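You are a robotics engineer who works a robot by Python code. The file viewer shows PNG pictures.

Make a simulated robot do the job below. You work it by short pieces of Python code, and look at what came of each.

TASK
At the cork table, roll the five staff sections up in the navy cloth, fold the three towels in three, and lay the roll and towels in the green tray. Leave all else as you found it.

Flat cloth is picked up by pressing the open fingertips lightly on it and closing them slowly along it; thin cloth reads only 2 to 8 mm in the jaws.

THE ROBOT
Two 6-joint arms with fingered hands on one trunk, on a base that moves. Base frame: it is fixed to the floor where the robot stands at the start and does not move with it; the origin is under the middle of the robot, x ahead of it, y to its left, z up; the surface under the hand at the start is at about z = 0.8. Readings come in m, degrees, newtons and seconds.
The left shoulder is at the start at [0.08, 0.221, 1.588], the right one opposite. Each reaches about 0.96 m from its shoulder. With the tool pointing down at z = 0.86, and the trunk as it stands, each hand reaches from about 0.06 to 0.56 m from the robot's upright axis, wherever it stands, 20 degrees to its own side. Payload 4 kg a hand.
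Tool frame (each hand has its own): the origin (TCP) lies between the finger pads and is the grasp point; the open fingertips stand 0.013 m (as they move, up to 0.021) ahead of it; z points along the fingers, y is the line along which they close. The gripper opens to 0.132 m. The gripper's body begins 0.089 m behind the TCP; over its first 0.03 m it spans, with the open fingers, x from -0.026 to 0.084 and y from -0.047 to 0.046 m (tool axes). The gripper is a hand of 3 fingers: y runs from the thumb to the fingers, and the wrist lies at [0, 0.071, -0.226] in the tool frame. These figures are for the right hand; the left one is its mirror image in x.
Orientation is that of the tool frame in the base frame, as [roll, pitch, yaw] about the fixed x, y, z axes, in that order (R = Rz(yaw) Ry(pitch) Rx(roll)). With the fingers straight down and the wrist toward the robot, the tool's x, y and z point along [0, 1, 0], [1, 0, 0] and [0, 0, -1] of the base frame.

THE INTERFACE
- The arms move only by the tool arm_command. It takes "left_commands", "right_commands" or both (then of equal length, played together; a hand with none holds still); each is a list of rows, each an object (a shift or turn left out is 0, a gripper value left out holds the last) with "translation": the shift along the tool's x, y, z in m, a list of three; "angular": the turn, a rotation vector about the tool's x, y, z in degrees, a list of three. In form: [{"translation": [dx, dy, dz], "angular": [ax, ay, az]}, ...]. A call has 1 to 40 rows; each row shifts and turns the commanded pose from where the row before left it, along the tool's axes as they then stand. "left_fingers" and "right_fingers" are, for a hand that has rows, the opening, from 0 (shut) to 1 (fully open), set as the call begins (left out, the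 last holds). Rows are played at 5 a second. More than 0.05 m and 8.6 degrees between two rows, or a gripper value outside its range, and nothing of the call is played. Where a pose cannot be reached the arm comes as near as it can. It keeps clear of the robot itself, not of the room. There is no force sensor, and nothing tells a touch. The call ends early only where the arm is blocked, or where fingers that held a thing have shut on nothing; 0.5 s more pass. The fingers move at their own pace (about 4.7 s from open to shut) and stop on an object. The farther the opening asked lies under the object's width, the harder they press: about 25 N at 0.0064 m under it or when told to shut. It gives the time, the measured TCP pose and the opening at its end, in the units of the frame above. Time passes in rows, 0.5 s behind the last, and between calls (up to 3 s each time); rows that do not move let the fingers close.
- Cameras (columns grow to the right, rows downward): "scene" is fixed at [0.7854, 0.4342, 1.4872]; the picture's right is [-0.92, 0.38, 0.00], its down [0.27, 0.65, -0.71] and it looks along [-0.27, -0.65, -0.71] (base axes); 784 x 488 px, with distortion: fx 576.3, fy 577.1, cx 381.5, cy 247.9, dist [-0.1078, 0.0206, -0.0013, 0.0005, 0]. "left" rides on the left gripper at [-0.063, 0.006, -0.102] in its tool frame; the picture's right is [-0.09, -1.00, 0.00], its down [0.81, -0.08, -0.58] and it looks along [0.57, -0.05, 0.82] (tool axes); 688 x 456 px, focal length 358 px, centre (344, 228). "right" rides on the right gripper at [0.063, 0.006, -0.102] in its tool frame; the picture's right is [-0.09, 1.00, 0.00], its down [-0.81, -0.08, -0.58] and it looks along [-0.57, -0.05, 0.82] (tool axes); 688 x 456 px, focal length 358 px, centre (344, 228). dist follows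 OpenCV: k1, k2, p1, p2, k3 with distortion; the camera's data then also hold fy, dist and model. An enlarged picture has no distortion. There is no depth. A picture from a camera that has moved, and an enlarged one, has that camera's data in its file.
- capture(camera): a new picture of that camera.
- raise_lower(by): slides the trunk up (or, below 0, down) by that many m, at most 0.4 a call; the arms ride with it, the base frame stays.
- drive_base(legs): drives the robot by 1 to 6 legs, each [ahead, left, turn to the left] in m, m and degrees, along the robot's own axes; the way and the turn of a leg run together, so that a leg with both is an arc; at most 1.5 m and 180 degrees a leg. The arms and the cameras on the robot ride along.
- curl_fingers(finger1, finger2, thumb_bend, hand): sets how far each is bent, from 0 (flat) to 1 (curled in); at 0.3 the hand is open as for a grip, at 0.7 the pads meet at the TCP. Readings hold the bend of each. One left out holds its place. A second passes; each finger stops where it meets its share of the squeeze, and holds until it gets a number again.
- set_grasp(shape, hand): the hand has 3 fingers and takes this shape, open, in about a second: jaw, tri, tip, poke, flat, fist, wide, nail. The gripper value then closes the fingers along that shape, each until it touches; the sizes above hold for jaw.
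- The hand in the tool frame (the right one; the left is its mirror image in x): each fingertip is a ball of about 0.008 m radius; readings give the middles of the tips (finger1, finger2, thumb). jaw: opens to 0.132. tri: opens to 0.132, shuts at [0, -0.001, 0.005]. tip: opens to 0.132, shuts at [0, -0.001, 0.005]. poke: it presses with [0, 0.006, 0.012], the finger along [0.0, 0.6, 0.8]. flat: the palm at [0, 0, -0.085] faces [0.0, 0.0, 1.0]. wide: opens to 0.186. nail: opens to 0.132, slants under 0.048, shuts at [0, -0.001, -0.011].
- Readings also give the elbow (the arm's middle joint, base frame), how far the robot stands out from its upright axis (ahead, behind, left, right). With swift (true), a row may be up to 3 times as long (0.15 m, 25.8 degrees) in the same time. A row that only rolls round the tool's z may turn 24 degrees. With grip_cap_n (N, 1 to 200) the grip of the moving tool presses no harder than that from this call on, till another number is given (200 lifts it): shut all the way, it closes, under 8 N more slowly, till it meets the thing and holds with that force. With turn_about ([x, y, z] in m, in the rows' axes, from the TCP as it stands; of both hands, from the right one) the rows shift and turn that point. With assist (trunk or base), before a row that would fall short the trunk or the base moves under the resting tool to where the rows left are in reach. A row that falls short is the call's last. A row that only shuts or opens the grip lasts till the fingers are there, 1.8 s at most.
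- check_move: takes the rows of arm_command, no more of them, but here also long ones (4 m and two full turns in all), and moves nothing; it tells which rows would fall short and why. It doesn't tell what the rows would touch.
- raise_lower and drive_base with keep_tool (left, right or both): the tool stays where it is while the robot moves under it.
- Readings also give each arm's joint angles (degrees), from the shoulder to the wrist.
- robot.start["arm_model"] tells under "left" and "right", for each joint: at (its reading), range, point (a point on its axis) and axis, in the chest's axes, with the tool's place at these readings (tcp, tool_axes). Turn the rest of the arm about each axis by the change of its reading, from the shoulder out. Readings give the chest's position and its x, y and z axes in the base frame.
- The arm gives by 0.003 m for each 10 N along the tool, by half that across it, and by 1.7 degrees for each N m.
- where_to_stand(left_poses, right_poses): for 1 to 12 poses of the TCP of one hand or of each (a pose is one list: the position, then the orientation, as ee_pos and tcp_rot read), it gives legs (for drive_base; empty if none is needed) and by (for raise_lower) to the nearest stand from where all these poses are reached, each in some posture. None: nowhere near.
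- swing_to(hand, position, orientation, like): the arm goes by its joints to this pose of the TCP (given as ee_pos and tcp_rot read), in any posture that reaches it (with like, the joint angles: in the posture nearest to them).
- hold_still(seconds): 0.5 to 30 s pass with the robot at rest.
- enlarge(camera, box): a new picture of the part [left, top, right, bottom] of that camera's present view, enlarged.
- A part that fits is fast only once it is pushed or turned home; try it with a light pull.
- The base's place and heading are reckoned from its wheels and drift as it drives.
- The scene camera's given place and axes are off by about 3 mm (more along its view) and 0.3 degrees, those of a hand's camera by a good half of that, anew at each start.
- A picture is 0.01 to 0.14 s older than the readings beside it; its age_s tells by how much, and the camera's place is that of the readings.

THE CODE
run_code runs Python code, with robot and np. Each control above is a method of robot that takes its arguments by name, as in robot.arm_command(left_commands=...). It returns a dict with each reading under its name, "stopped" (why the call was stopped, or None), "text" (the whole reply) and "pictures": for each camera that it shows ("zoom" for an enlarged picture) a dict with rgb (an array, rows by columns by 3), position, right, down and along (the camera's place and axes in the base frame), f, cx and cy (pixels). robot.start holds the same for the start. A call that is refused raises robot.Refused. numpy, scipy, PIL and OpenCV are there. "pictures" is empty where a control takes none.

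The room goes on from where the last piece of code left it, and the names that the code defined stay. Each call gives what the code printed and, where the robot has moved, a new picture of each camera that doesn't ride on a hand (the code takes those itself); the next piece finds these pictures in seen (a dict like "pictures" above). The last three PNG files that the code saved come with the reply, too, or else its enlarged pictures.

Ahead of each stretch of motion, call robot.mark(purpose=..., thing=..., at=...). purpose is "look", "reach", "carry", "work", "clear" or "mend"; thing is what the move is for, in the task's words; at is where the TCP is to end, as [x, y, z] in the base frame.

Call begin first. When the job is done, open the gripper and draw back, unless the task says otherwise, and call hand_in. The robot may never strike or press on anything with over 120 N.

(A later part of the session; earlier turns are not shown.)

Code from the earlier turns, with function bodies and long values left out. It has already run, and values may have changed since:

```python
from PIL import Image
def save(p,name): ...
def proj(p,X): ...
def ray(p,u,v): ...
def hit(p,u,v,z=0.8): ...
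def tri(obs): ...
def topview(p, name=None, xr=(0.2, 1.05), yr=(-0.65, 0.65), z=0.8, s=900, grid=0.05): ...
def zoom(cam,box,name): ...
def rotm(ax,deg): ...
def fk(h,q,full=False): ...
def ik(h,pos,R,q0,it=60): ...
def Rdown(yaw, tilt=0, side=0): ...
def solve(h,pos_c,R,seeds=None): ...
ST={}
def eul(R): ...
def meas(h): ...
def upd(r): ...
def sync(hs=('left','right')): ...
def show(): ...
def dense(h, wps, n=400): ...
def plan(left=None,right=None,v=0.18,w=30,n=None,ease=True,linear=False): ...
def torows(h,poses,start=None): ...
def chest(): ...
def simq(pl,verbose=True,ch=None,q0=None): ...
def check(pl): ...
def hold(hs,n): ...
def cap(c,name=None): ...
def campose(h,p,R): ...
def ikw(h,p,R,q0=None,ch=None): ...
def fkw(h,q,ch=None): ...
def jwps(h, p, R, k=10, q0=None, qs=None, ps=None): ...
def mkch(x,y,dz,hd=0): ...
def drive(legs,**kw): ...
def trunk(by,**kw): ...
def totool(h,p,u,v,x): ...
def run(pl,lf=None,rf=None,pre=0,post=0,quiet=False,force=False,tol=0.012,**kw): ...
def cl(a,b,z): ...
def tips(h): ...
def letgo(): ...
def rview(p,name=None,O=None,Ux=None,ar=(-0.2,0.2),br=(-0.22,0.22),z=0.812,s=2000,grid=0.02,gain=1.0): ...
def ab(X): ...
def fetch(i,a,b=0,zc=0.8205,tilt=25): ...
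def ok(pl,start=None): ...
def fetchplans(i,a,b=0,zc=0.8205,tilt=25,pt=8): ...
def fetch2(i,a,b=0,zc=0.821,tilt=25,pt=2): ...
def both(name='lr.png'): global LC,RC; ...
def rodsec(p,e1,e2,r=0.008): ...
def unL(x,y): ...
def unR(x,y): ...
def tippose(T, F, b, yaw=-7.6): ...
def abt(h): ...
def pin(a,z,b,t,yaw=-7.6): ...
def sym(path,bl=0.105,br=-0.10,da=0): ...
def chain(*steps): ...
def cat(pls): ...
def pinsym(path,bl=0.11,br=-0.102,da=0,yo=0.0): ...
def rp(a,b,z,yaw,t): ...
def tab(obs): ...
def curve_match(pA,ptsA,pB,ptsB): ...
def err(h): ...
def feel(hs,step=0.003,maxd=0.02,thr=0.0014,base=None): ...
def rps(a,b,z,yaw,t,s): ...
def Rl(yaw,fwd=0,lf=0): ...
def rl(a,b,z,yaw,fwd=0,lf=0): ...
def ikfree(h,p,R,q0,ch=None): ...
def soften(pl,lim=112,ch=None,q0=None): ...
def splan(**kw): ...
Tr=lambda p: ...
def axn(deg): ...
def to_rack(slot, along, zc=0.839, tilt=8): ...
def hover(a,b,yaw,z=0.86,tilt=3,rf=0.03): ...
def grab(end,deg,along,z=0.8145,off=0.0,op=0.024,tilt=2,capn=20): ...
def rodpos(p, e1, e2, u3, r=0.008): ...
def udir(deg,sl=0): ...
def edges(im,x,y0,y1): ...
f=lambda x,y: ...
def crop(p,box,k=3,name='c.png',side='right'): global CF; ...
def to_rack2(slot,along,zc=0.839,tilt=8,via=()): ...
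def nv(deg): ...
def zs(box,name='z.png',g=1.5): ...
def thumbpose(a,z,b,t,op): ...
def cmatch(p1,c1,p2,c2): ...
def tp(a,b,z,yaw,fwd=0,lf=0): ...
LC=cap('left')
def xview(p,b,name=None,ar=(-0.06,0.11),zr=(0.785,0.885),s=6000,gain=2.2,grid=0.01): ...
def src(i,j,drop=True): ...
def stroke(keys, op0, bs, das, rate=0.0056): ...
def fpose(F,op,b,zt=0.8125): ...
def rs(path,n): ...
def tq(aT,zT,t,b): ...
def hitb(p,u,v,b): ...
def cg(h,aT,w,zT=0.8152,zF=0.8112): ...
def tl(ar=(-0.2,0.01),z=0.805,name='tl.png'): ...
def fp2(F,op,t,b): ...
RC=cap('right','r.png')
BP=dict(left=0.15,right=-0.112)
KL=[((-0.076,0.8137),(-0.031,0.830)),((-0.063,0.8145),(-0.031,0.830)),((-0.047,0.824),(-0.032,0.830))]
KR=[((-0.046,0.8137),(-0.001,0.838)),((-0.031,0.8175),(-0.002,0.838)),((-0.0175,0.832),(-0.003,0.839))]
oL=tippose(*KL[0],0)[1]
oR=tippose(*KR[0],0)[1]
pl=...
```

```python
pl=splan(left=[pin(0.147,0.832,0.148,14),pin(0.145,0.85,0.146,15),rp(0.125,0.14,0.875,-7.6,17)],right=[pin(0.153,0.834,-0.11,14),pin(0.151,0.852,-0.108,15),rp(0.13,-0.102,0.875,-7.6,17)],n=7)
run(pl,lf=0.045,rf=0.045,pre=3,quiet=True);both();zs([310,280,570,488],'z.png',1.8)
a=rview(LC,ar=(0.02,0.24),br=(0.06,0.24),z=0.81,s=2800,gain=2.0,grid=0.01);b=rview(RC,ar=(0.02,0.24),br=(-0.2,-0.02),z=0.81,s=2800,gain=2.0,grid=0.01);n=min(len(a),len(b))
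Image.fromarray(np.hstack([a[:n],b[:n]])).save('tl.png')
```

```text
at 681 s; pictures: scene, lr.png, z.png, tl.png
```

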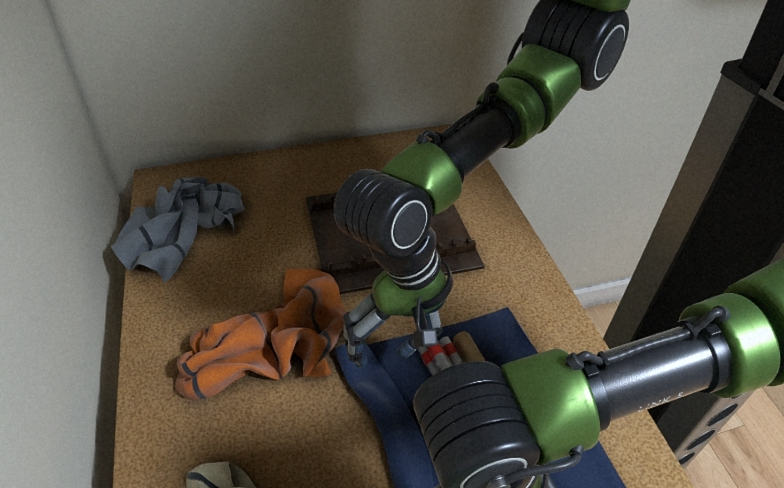

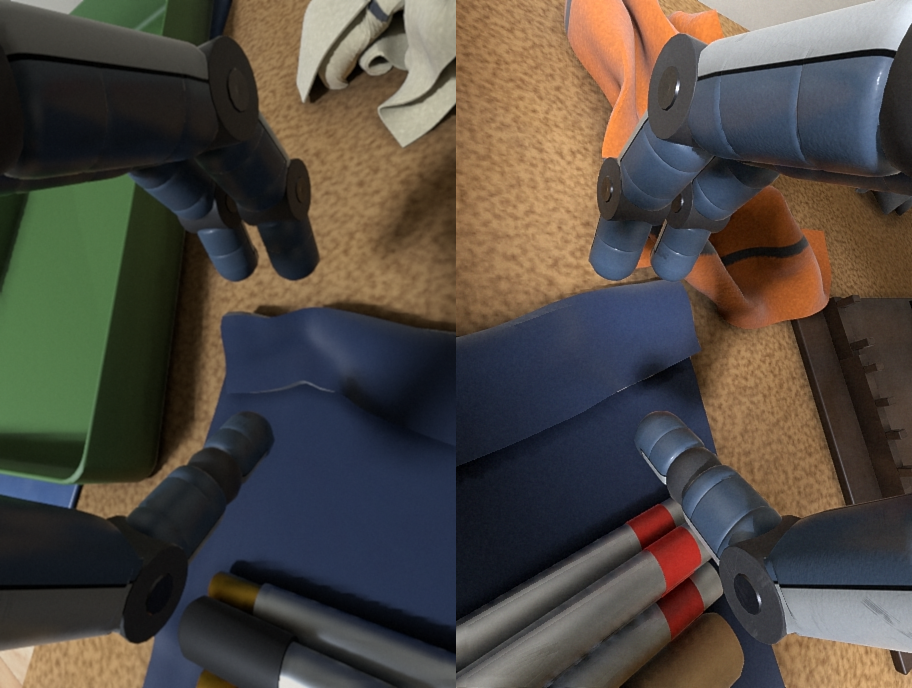

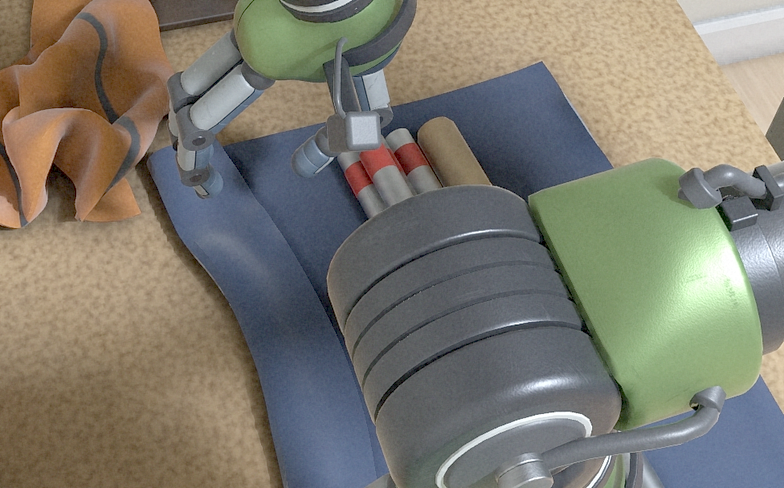

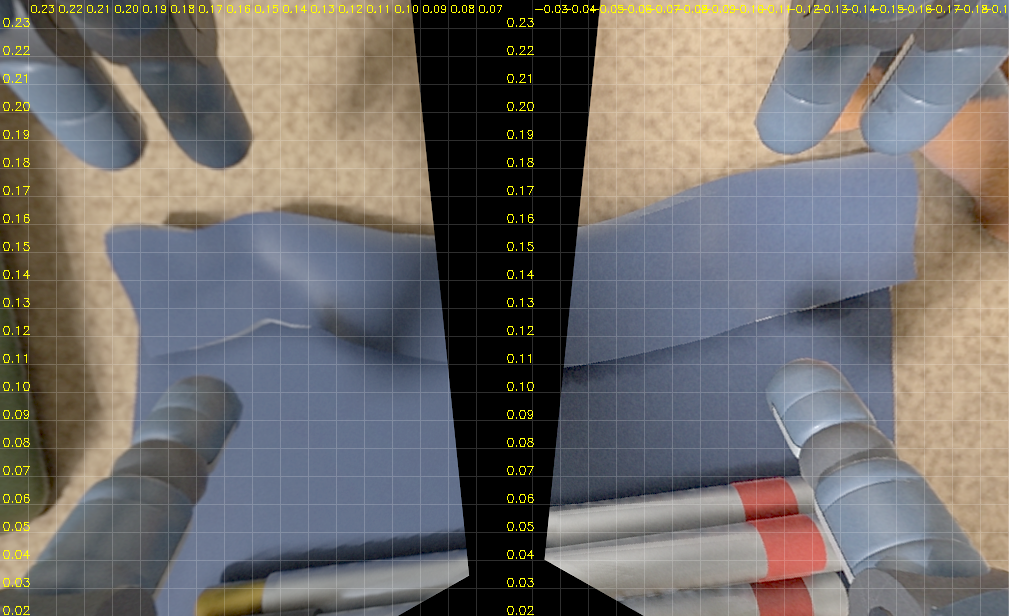

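```python
BP=dict(left=0.122,right=-0.095)
KL=[((0.102,0.8139),(0.151,0.8178)),((0.135,0.8150),(0.151,0.8178))]
KR=[((0.109,0.8139),(0.159,0.8174)),((0.143,0.8150),(0.159,0.8178))]
oL=tippose(*KL[0],0)[1];oR=tippose(*KR[0],0)[1]
robot.mark(purpose='mend',thing='navy cloth',at=cl(0.127,0.122,0.82).tolist())
pl=plan(left=[tippose((0.101,0.838),(0.15,0.846),BP['left'])[0],tippose(*KL[0],BP['left'])[0]],right=[tippose((0.108,0.838),(0.158,0.846),BP['right'])[0],tippose(*KR[0],BP['right'])[0]],n=7);print(ok(pl),oL,oR)
run(pl,lf=oL,rf=oR,quiet=True);print(ST['left_width'],ST['right_width'],abt('left'),abt('right'),err('left'),err('right'));both('a.png')
```

```text
OK 0.03315495905806454 0.034122350304031046
0.0331 0.0346 [[0.1528, 0.1097, 0.817], [0.1517, 0.134, 0.8163], [0.1008, 0.1221, 0.8139]] [[0.1607, -0.0817, 0.8168], [0.1607, -0.1059, 0.8171], [0.1099, -0.0936, 0.8148]] [ 0.001 -0.    -0.   ] [ 0.002  0.001 -0.   ]
at 683 s; pictures: scene, a.png
```

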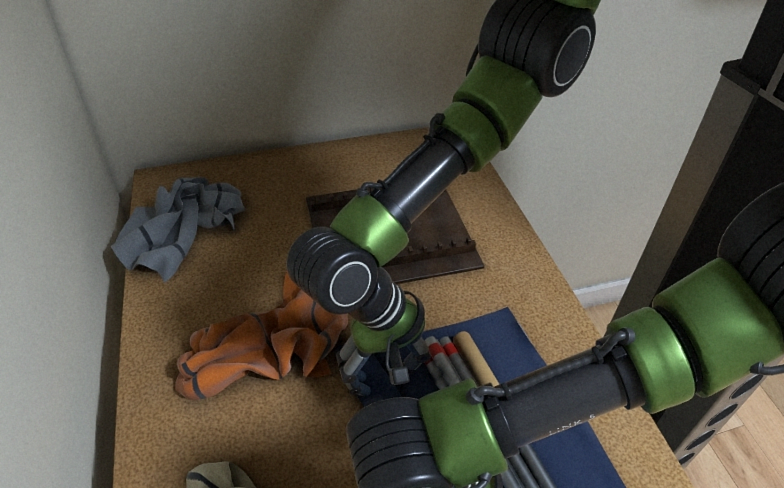

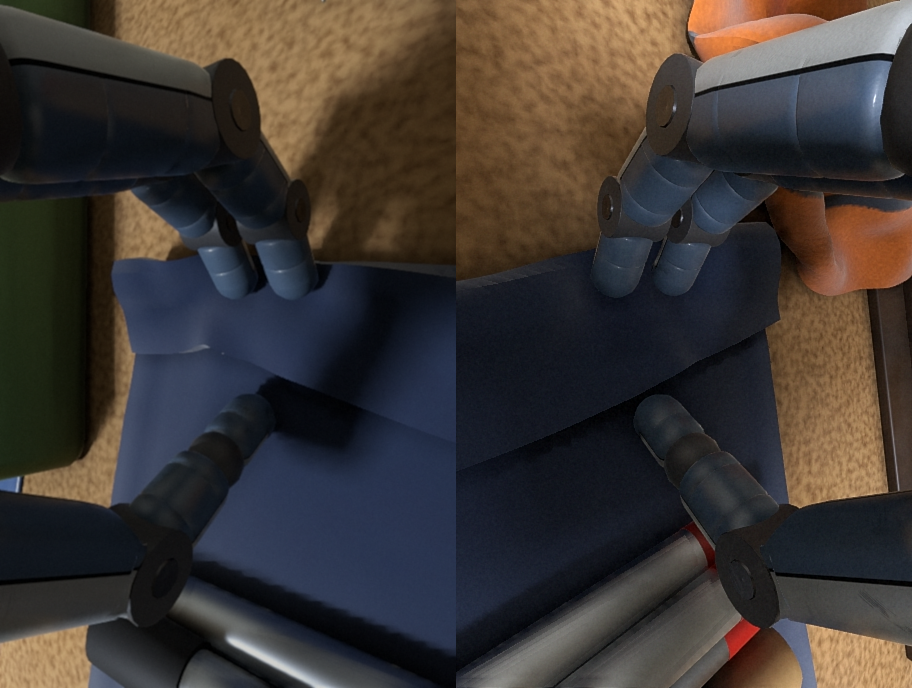

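```python
pl=plan(left=[tippose(*KL[1],BP['left'])[0]],right=[tippose(*KR[1],BP['right'])[0]],n=6,ease=False,linear=True)
run(pl,lf=0,rf=0,grip_cap_n=22,post=1,quiet=True);print(ST['left_width'],ST['right_width'],abt('left'),abt('right'));both('a.png')
pl=splan(left=[pin(0.146,0.84,BP['left'],10),pin(0.142,0.866,BP['left'],16)],right=[pin(0.154,0.84,BP['right'],10),pin(0.152,0.866,BP['right'],16)],v=0.07)
run(pl,quiet=True);print(ST['left_width'],ST['right_width']);both();zs([310,280,570,488],'z.png',1.8)
```

```text
0.0 0.0 [[0.1502, 0.1102, 0.8157], [0.1482, 0.1332, 0.8153], [0.1346, 0.1212, 0.8143]] [[0.1571, -0.0817, 0.8169], [0.1575, -0.1064, 0.8158], [0.1424, -0.0938, 0.8138]]
0.0 0.0
at 688 s; pictures: scene, a.png, lr.png, z.png
```

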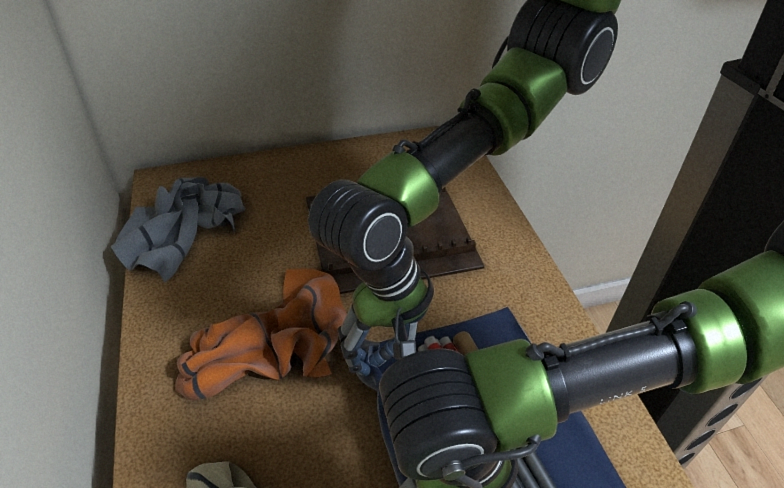

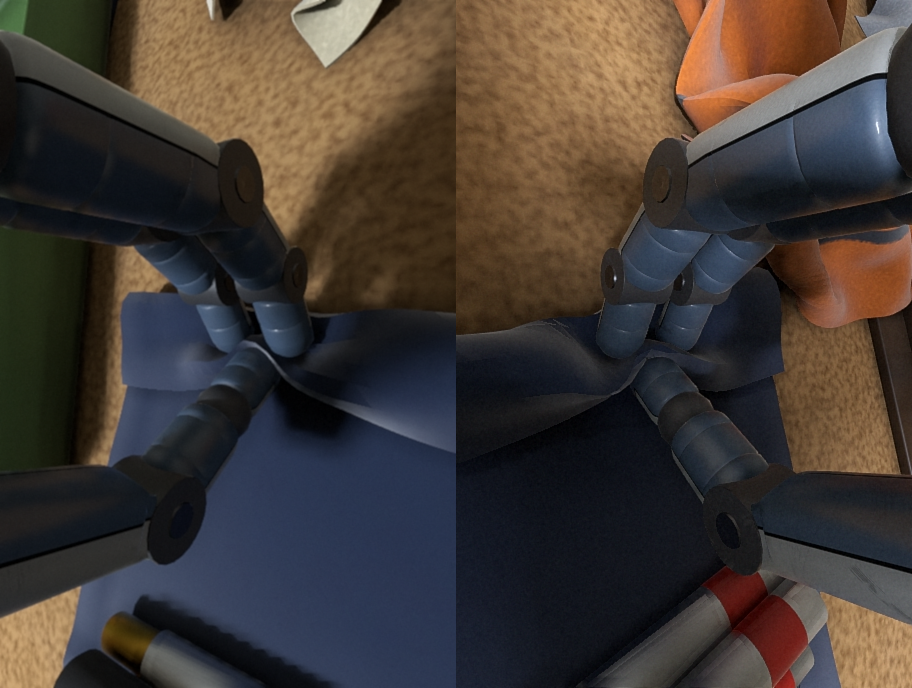

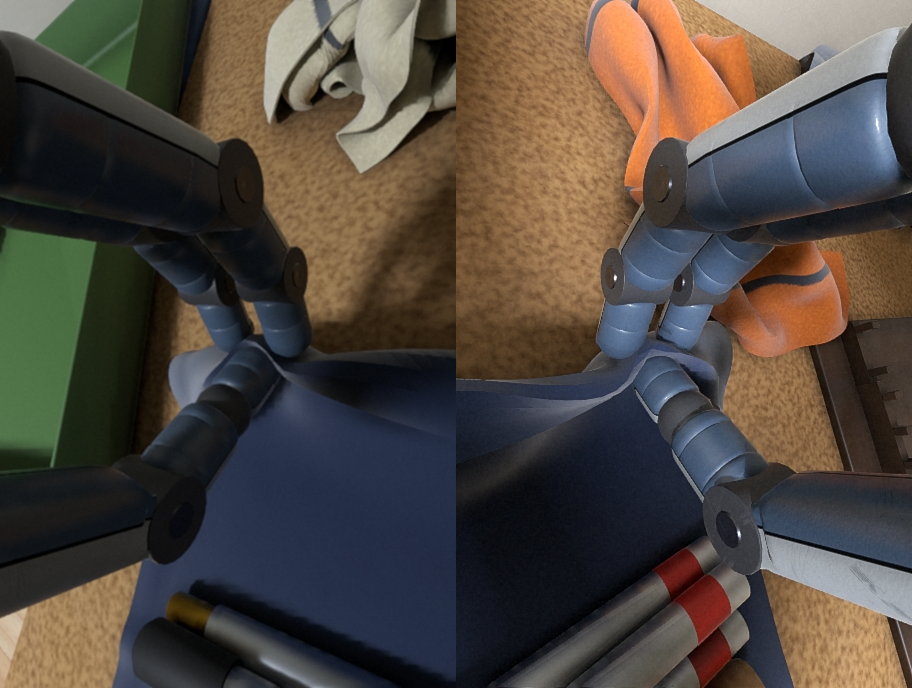

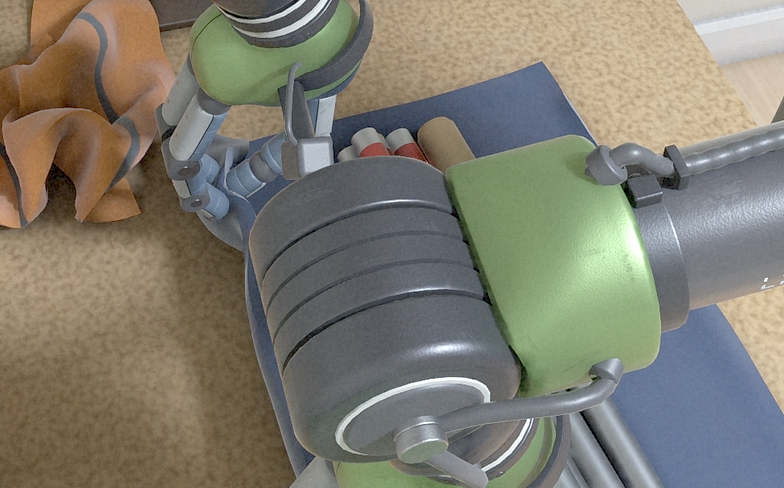

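```python
BP=dict(left=0.125,right=-0.098)
pl=splan(left=[pin(0.125,0.905,BP['left'],22),pin(0.085,0.94,BP['left'],27),pin(0.03,0.945,BP['left'],28)],right=[pin(0.137,0.905,BP['right'],22),pin(0.10,0.938,BP['right'],27),pin(0.045,0.942,BP['right'],28)],v=0.1);print(ok(pl))
robot.mark(purpose='work',thing='navy cloth',at=cl(-0.03,0.125,0.83).tolist())
run(pl,quiet=True);both();zs([310,250,610,488],'z.png',1.8)
```

```text
OK
at 695 s; pictures: scene, lr.png, z.png
```

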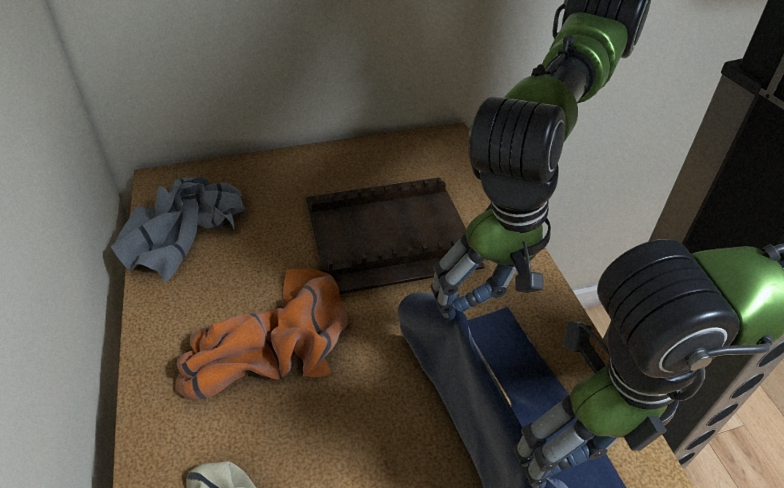

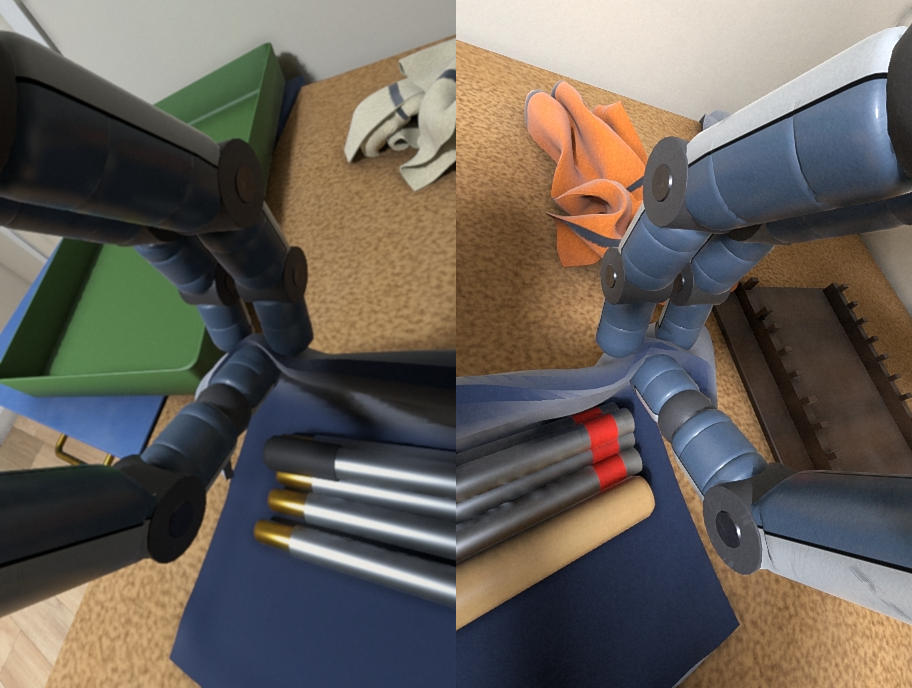

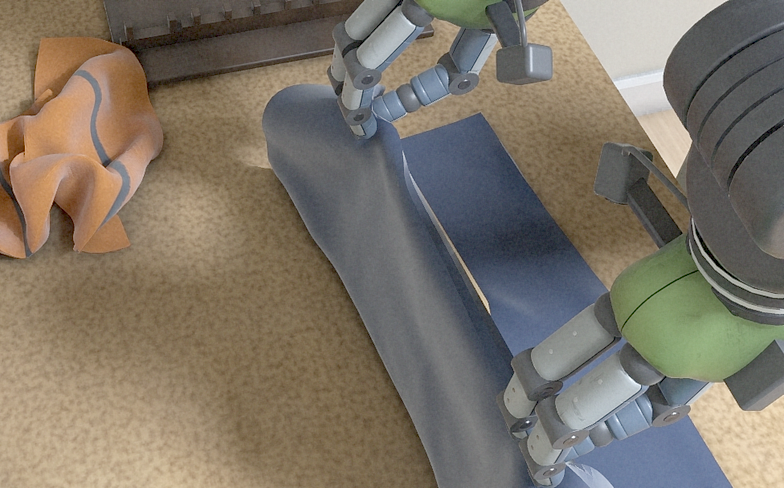

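```python
print('L tips',[ab(hit(LC,*unL(x,y),z)).round(3).tolist() for x,y,z in [(262,533,0.813),(277,500,0.813),(283,478,0.813),(275,452,0.829),(450,583,0.813)]])
print('R ends',[ab(hit(RC,*unR(x,y),z)).round(3).tolist() for x,y,z in [(643,494,0.816),(636,457,0.813),(630,430,0.813),(627,415,0.828),(460,597,0.816)]])
print('corners',ab(hit(LC,*unL(170,660),0.804)).round(3),ab(hit(RC,*unR(740,624),0.804)).round(3))
crop(LC,(170,310,456,520),3,'c.png','left');crop(RC,(456,310,740,520),3,'c2.png','right')
```

```text
L tips [[-0.032, 0.16, 0.813], [-0.011, 0.156, 0.813], [0.003, 0.156, 0.813], [0.015, 0.16, 0.829], [-0.018, 0.062, 0.813]]
R ends [[0.006, -0.133, 0.816], [0.029, -0.137, 0.813], [0.047, -0.139, 0.813], [0.054, -0.133, 0.828], [-0.008, -0.033, 0.816]]
corners [-0.12   0.198  0.804] [-0.088 -0.177  0.804]
at 695 s; pictures: c.png, c2.png
```

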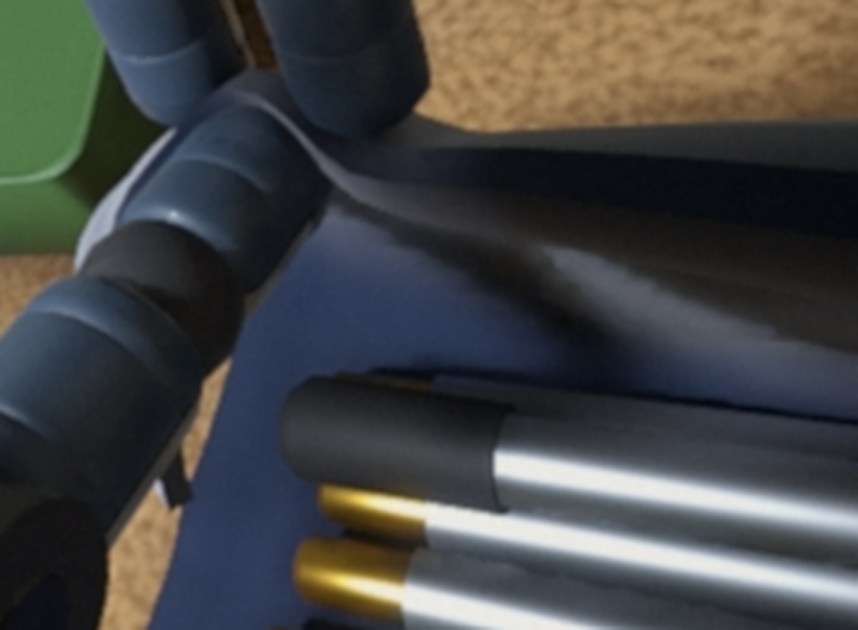

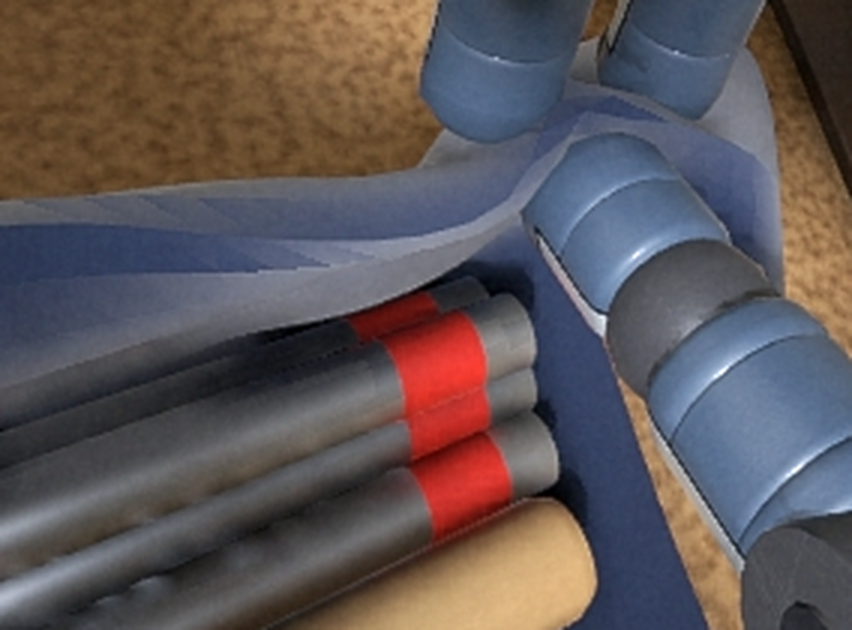

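```python
pl=splan(left=[pin(-0.01,0.925,BP['left'],27),pin(-0.036,0.88,BP['left'],25),pin(-0.040,0.843,BP['left'],22)],right=[pin(0.012,0.925,BP['right'],27),pin(-0.012,0.882,BP['right'],25),pin(-0.016,0.847,BP['right'],22)],v=0.09);print(ok(pl))
run(pl,quiet=True);both();zs([310,270,610,488],'z.png',1.8)
```

```text
OK
at 698 s; pictures: scene, lr.png, z.png
```

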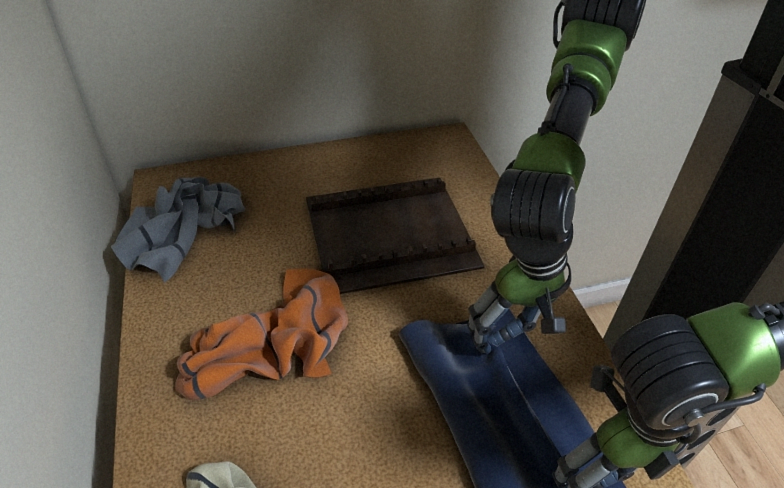

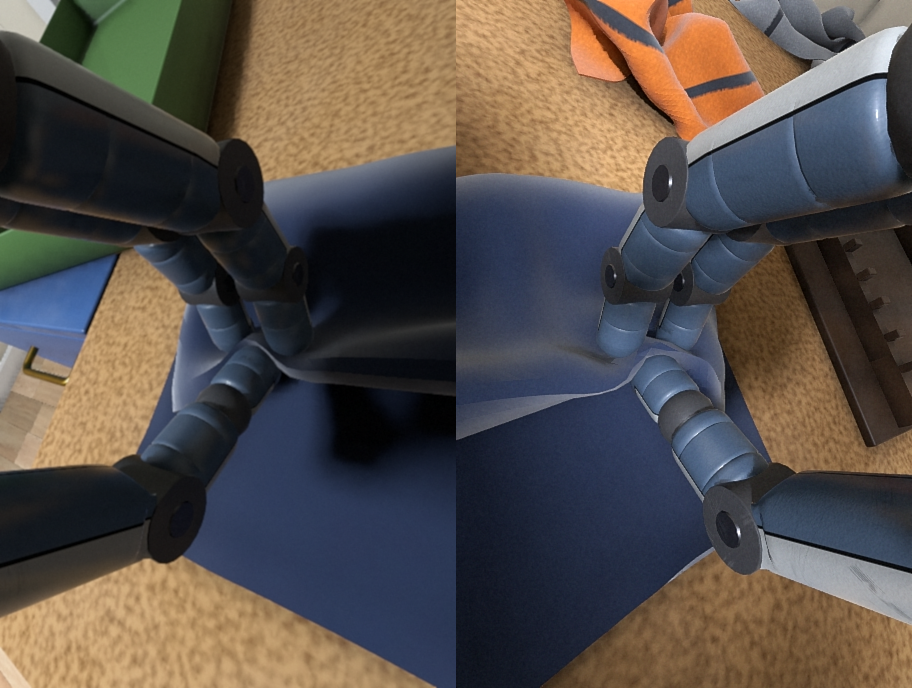

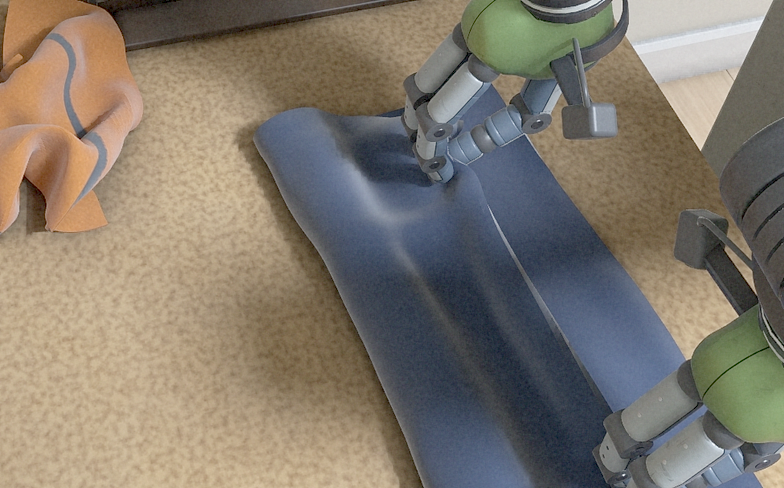

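```python
NR=dict(left=-0.027,right=0.0015)   # near section's centre at each hand
pl={}
for h in BP:
    F0=ab(tips(h)[:2].mean(0));F0=(F0[0],F0[2]);rows=[]
    N=23
    for k in range(1,N+1):
        o=min(0.0056*k,0.129);d=o+0.016
        if k<=6:
            t=22-1.2*k;F=F0;T=(F[0]-d*np.cos(np.radians(t)),F[1]-d*np.sin(np.radians(t)));T6=T;t6=t
        else:
            s=(k-6)/(N-6);e=s*s*(3-2*s);up=min(1,(k-6)/6);up=up*up*(3-2*up)
            T=(T6[0]+(NR[h]-0.027-T6[0])*e,T6[1]+(0.853-T6[1])*up);t=t6+(6-t6)*e
            F=(T[0]+d*np.cos(np.radians(t)),T[1]+d*np.sin(np.radians(t)))
        rows.append(tippose(T,F,BP[h])[0])
    pl[h]=rows
pl=soften(pl);print(ok(pl))
robot.mark(purpose='reach',thing='navy cloth and staff sections',at=pl['left'][-1][0].tolist())
run(pl,lf=0.129,rf=0.129,quiet=True);print(abt('left'),abt('right'));both();zs([310,270,610,488],'z.png',1.8);tl((-0.13,0.13),z=0.825)
```

```text
OK
[[0.0915, 0.1127, 0.8739], [0.0905, 0.137, 0.8736], [-0.052, 0.1246, 0.8474]] [[0.1207, -0.0836, 0.8689], [0.1204, -0.1087, 0.8693], [-0.0256, -0.0975, 0.8542]]
at 703 s; pictures: scene, lr.png, z.png, tl.png
```

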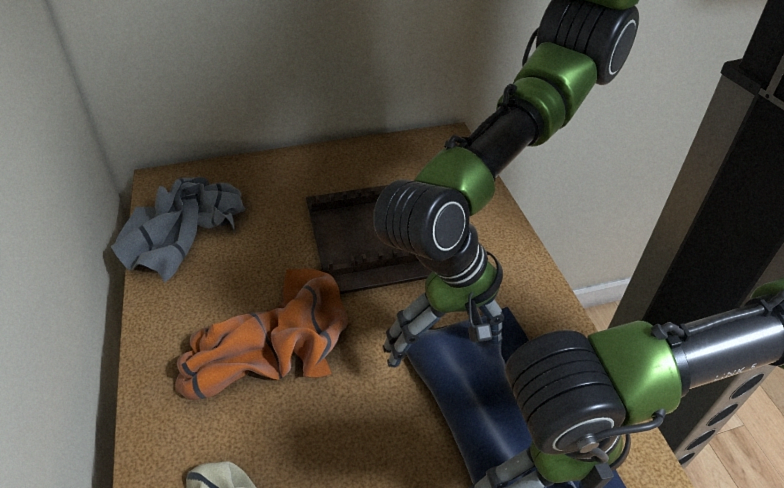

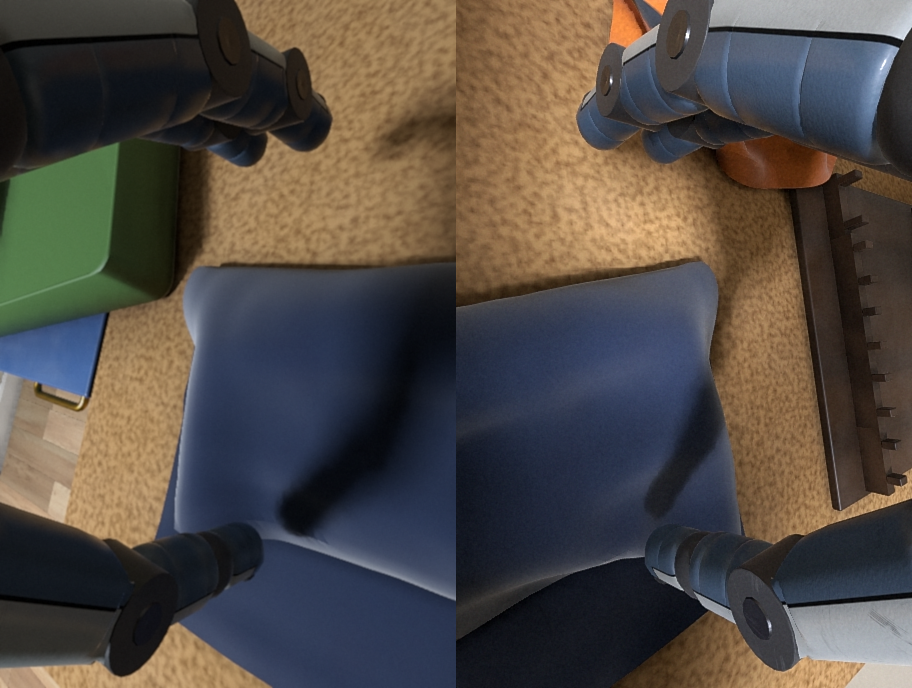

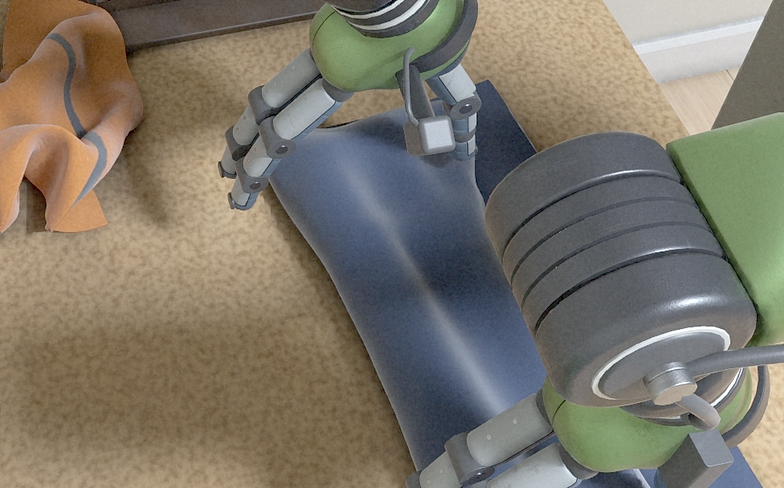

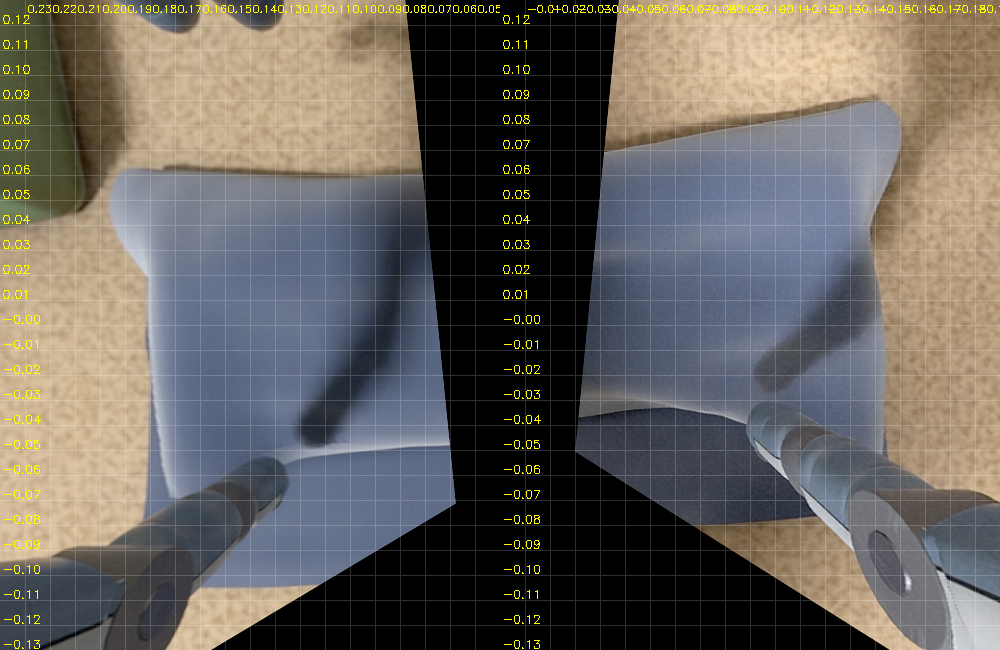

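```python
T1=dict(left=-0.056,right=-0.036)
def cgp(h,aT,zT,w,zF): 
    d=w+0.016;return tippose((aT,zT),(aT+np.sqrt(d*d-(zF-zT)**2),zF),BP[h])[0]
pl=splan(**{h:[cgp(h,T1[h],0.835,0.129,0.843),cgp(h,T1[h],0.8175,0.129,0.8175)] for h in BP},n=6);print(ok(pl))
run(pl,quiet=True);print(abt('left'),abt('right'),err('left'),err('right'));both();tl((-0.13,0.13),z=0.81)
```

```text
OK
[[0.0903, 0.1123, 0.82], [0.0893, 0.1365, 0.8199], [-0.0556, 0.1242, 0.8166]] [[0.1107, -0.084, 0.8176], [0.1105, -0.1091, 0.8181], [-0.0364, -0.0979, 0.8186]] [ 0.    -0.001  0.   ] [0.001 0.001 0.   ]
at 705 s; pictures: scene, lr.png, tl.png
```

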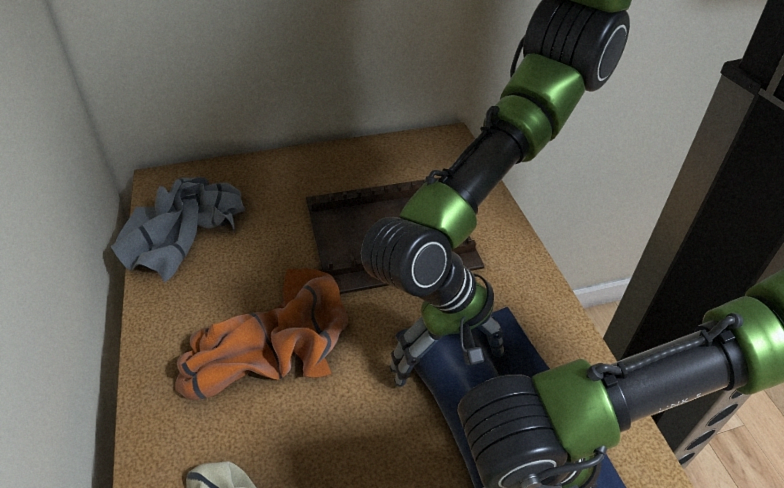

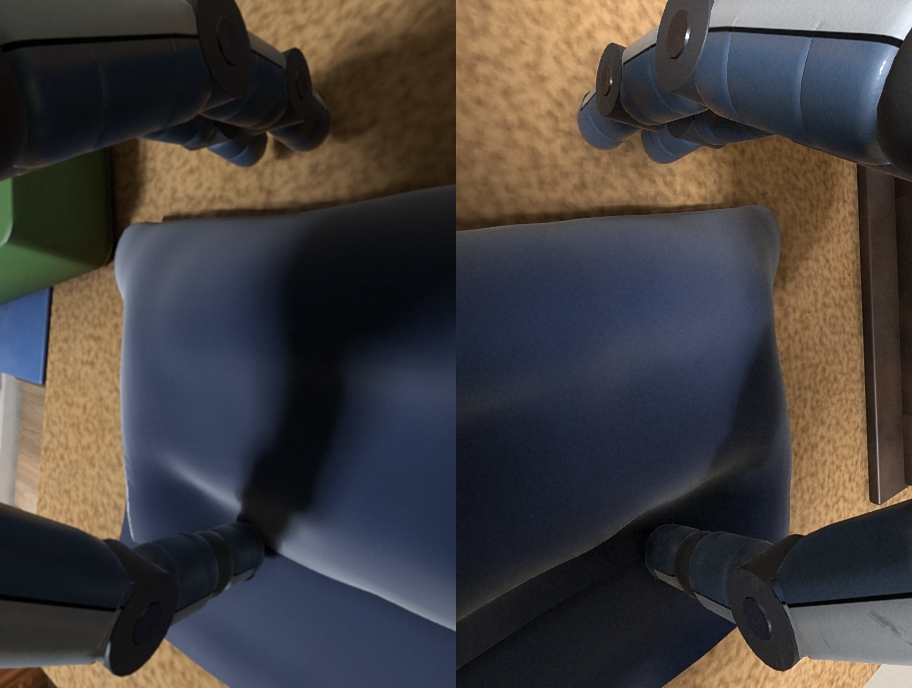

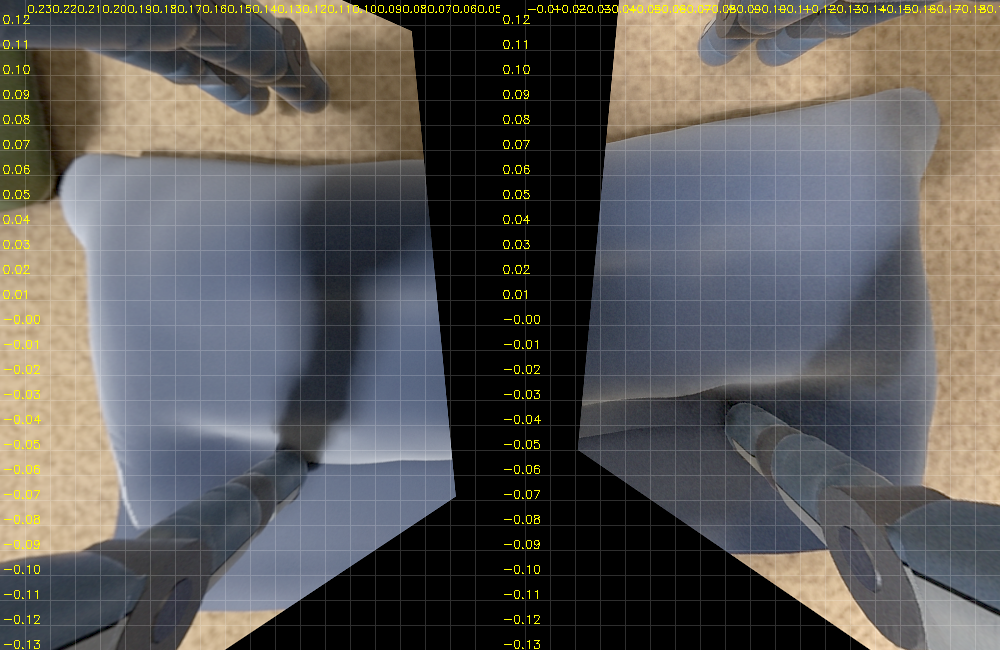

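```python
N=10;D=dict(left=0.062,right=0.058)
pl={h:[cgp(h,T1[h]+D[h]*k/N,0.8168 if h=='left' else 0.8165,max(0.102,0.129-0.0056*k),0.8175) for k in range(1,N+1)] for h in BP};pl=soften(pl);print(ok(pl))
robot.mark(purpose='work',thing='navy cloth and staff sections',at=pl['left'][-1][0].tolist())
run(pl,lf=0.102,rf=0.102,grip_cap_n=10,quiet=True);print(ST['left_width'],ST['right_width'],abt('left'),abt('right'),err('left'),err('right'));both();tl((-0.11,0.16),z=0.81);zs([330,270,610,488],'z.png',1.8)
```

```text
OK
0.103 0.1013 [[0.1249, 0.1133, 0.8177], [0.1236, 0.1367, 0.8174], [0.0029, 0.1242, 0.8178]] [[0.1404, -0.0841, 0.8175], [0.141, -0.1084, 0.818], [0.0206, -0.0967, 0.8185]] [-0.    -0.001  0.001] [0.001 0.001 0.001]
at 708 s; pictures: scene, lr.png, tl.png, z.png
```

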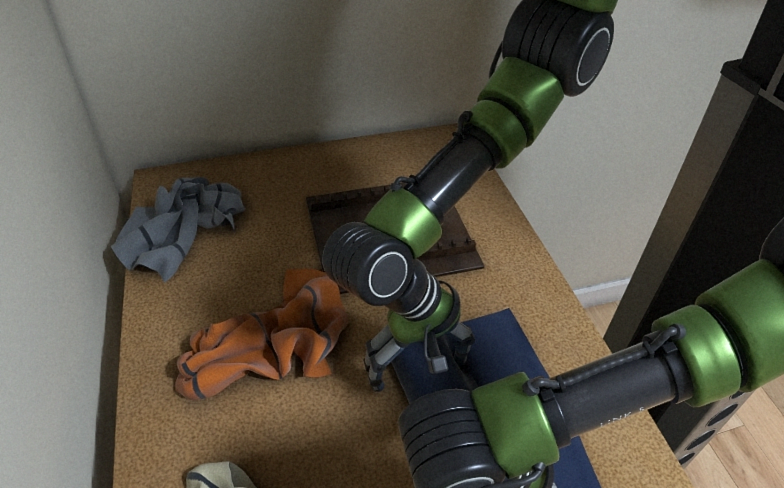

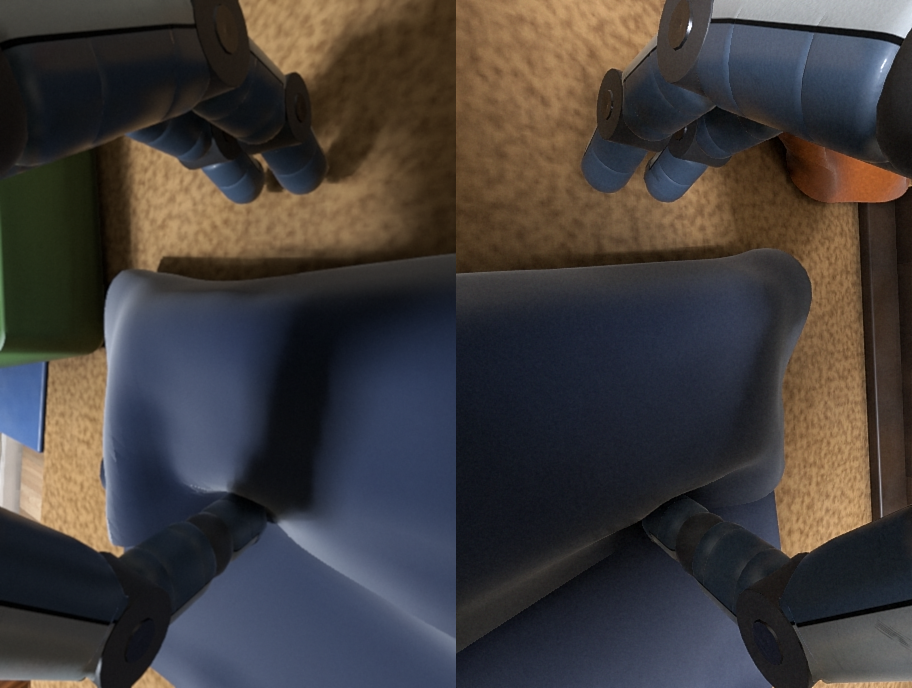

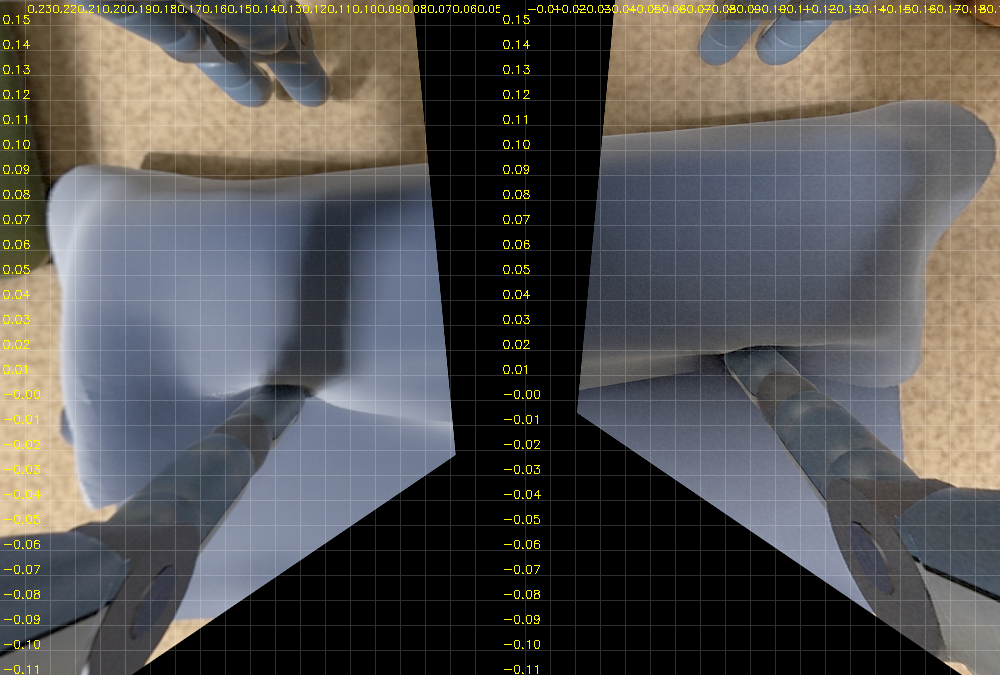

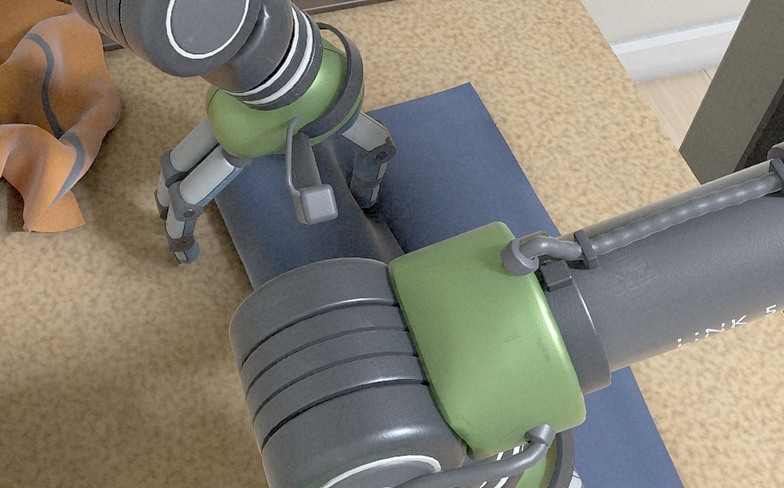

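```python
def zh(h,box,name,g=2.0):
    # box in the upright both() picture
    x0,y0,x1,y1=box;un=unL if h=='left' else unR
    p=np.array([un(x0,y0),un(x1,y1)]);b=[int(p[:,0].min()),int(p[:,1].min()),int(p[:,0].max()),int(p[:,1].max())]
    b=[max(0,b[0]),max(0,b[1]),min(688,b[2]),min(456,b[3])]
    z=robot.enlarge(camera=h,box=b)['pictures']['zoom']
    Image.fromarray(np.rot90((255*(z['rgb']/255.)**(1/g)).astype(np.uint8),-1 if h=='left' else 1)).save(name);return z
zl=zh('left',(80,400,456,687),'c.png');zr=zh('right',(457,400,830,687),'c2.png',2.6)
a=xview(LC,0.2,'x.png',ar=(-0.07,0.12),zr=(0.785,0.875),s=5000)
```

```text
at 708 s; pictures: c.png, c2.png, x.png
```

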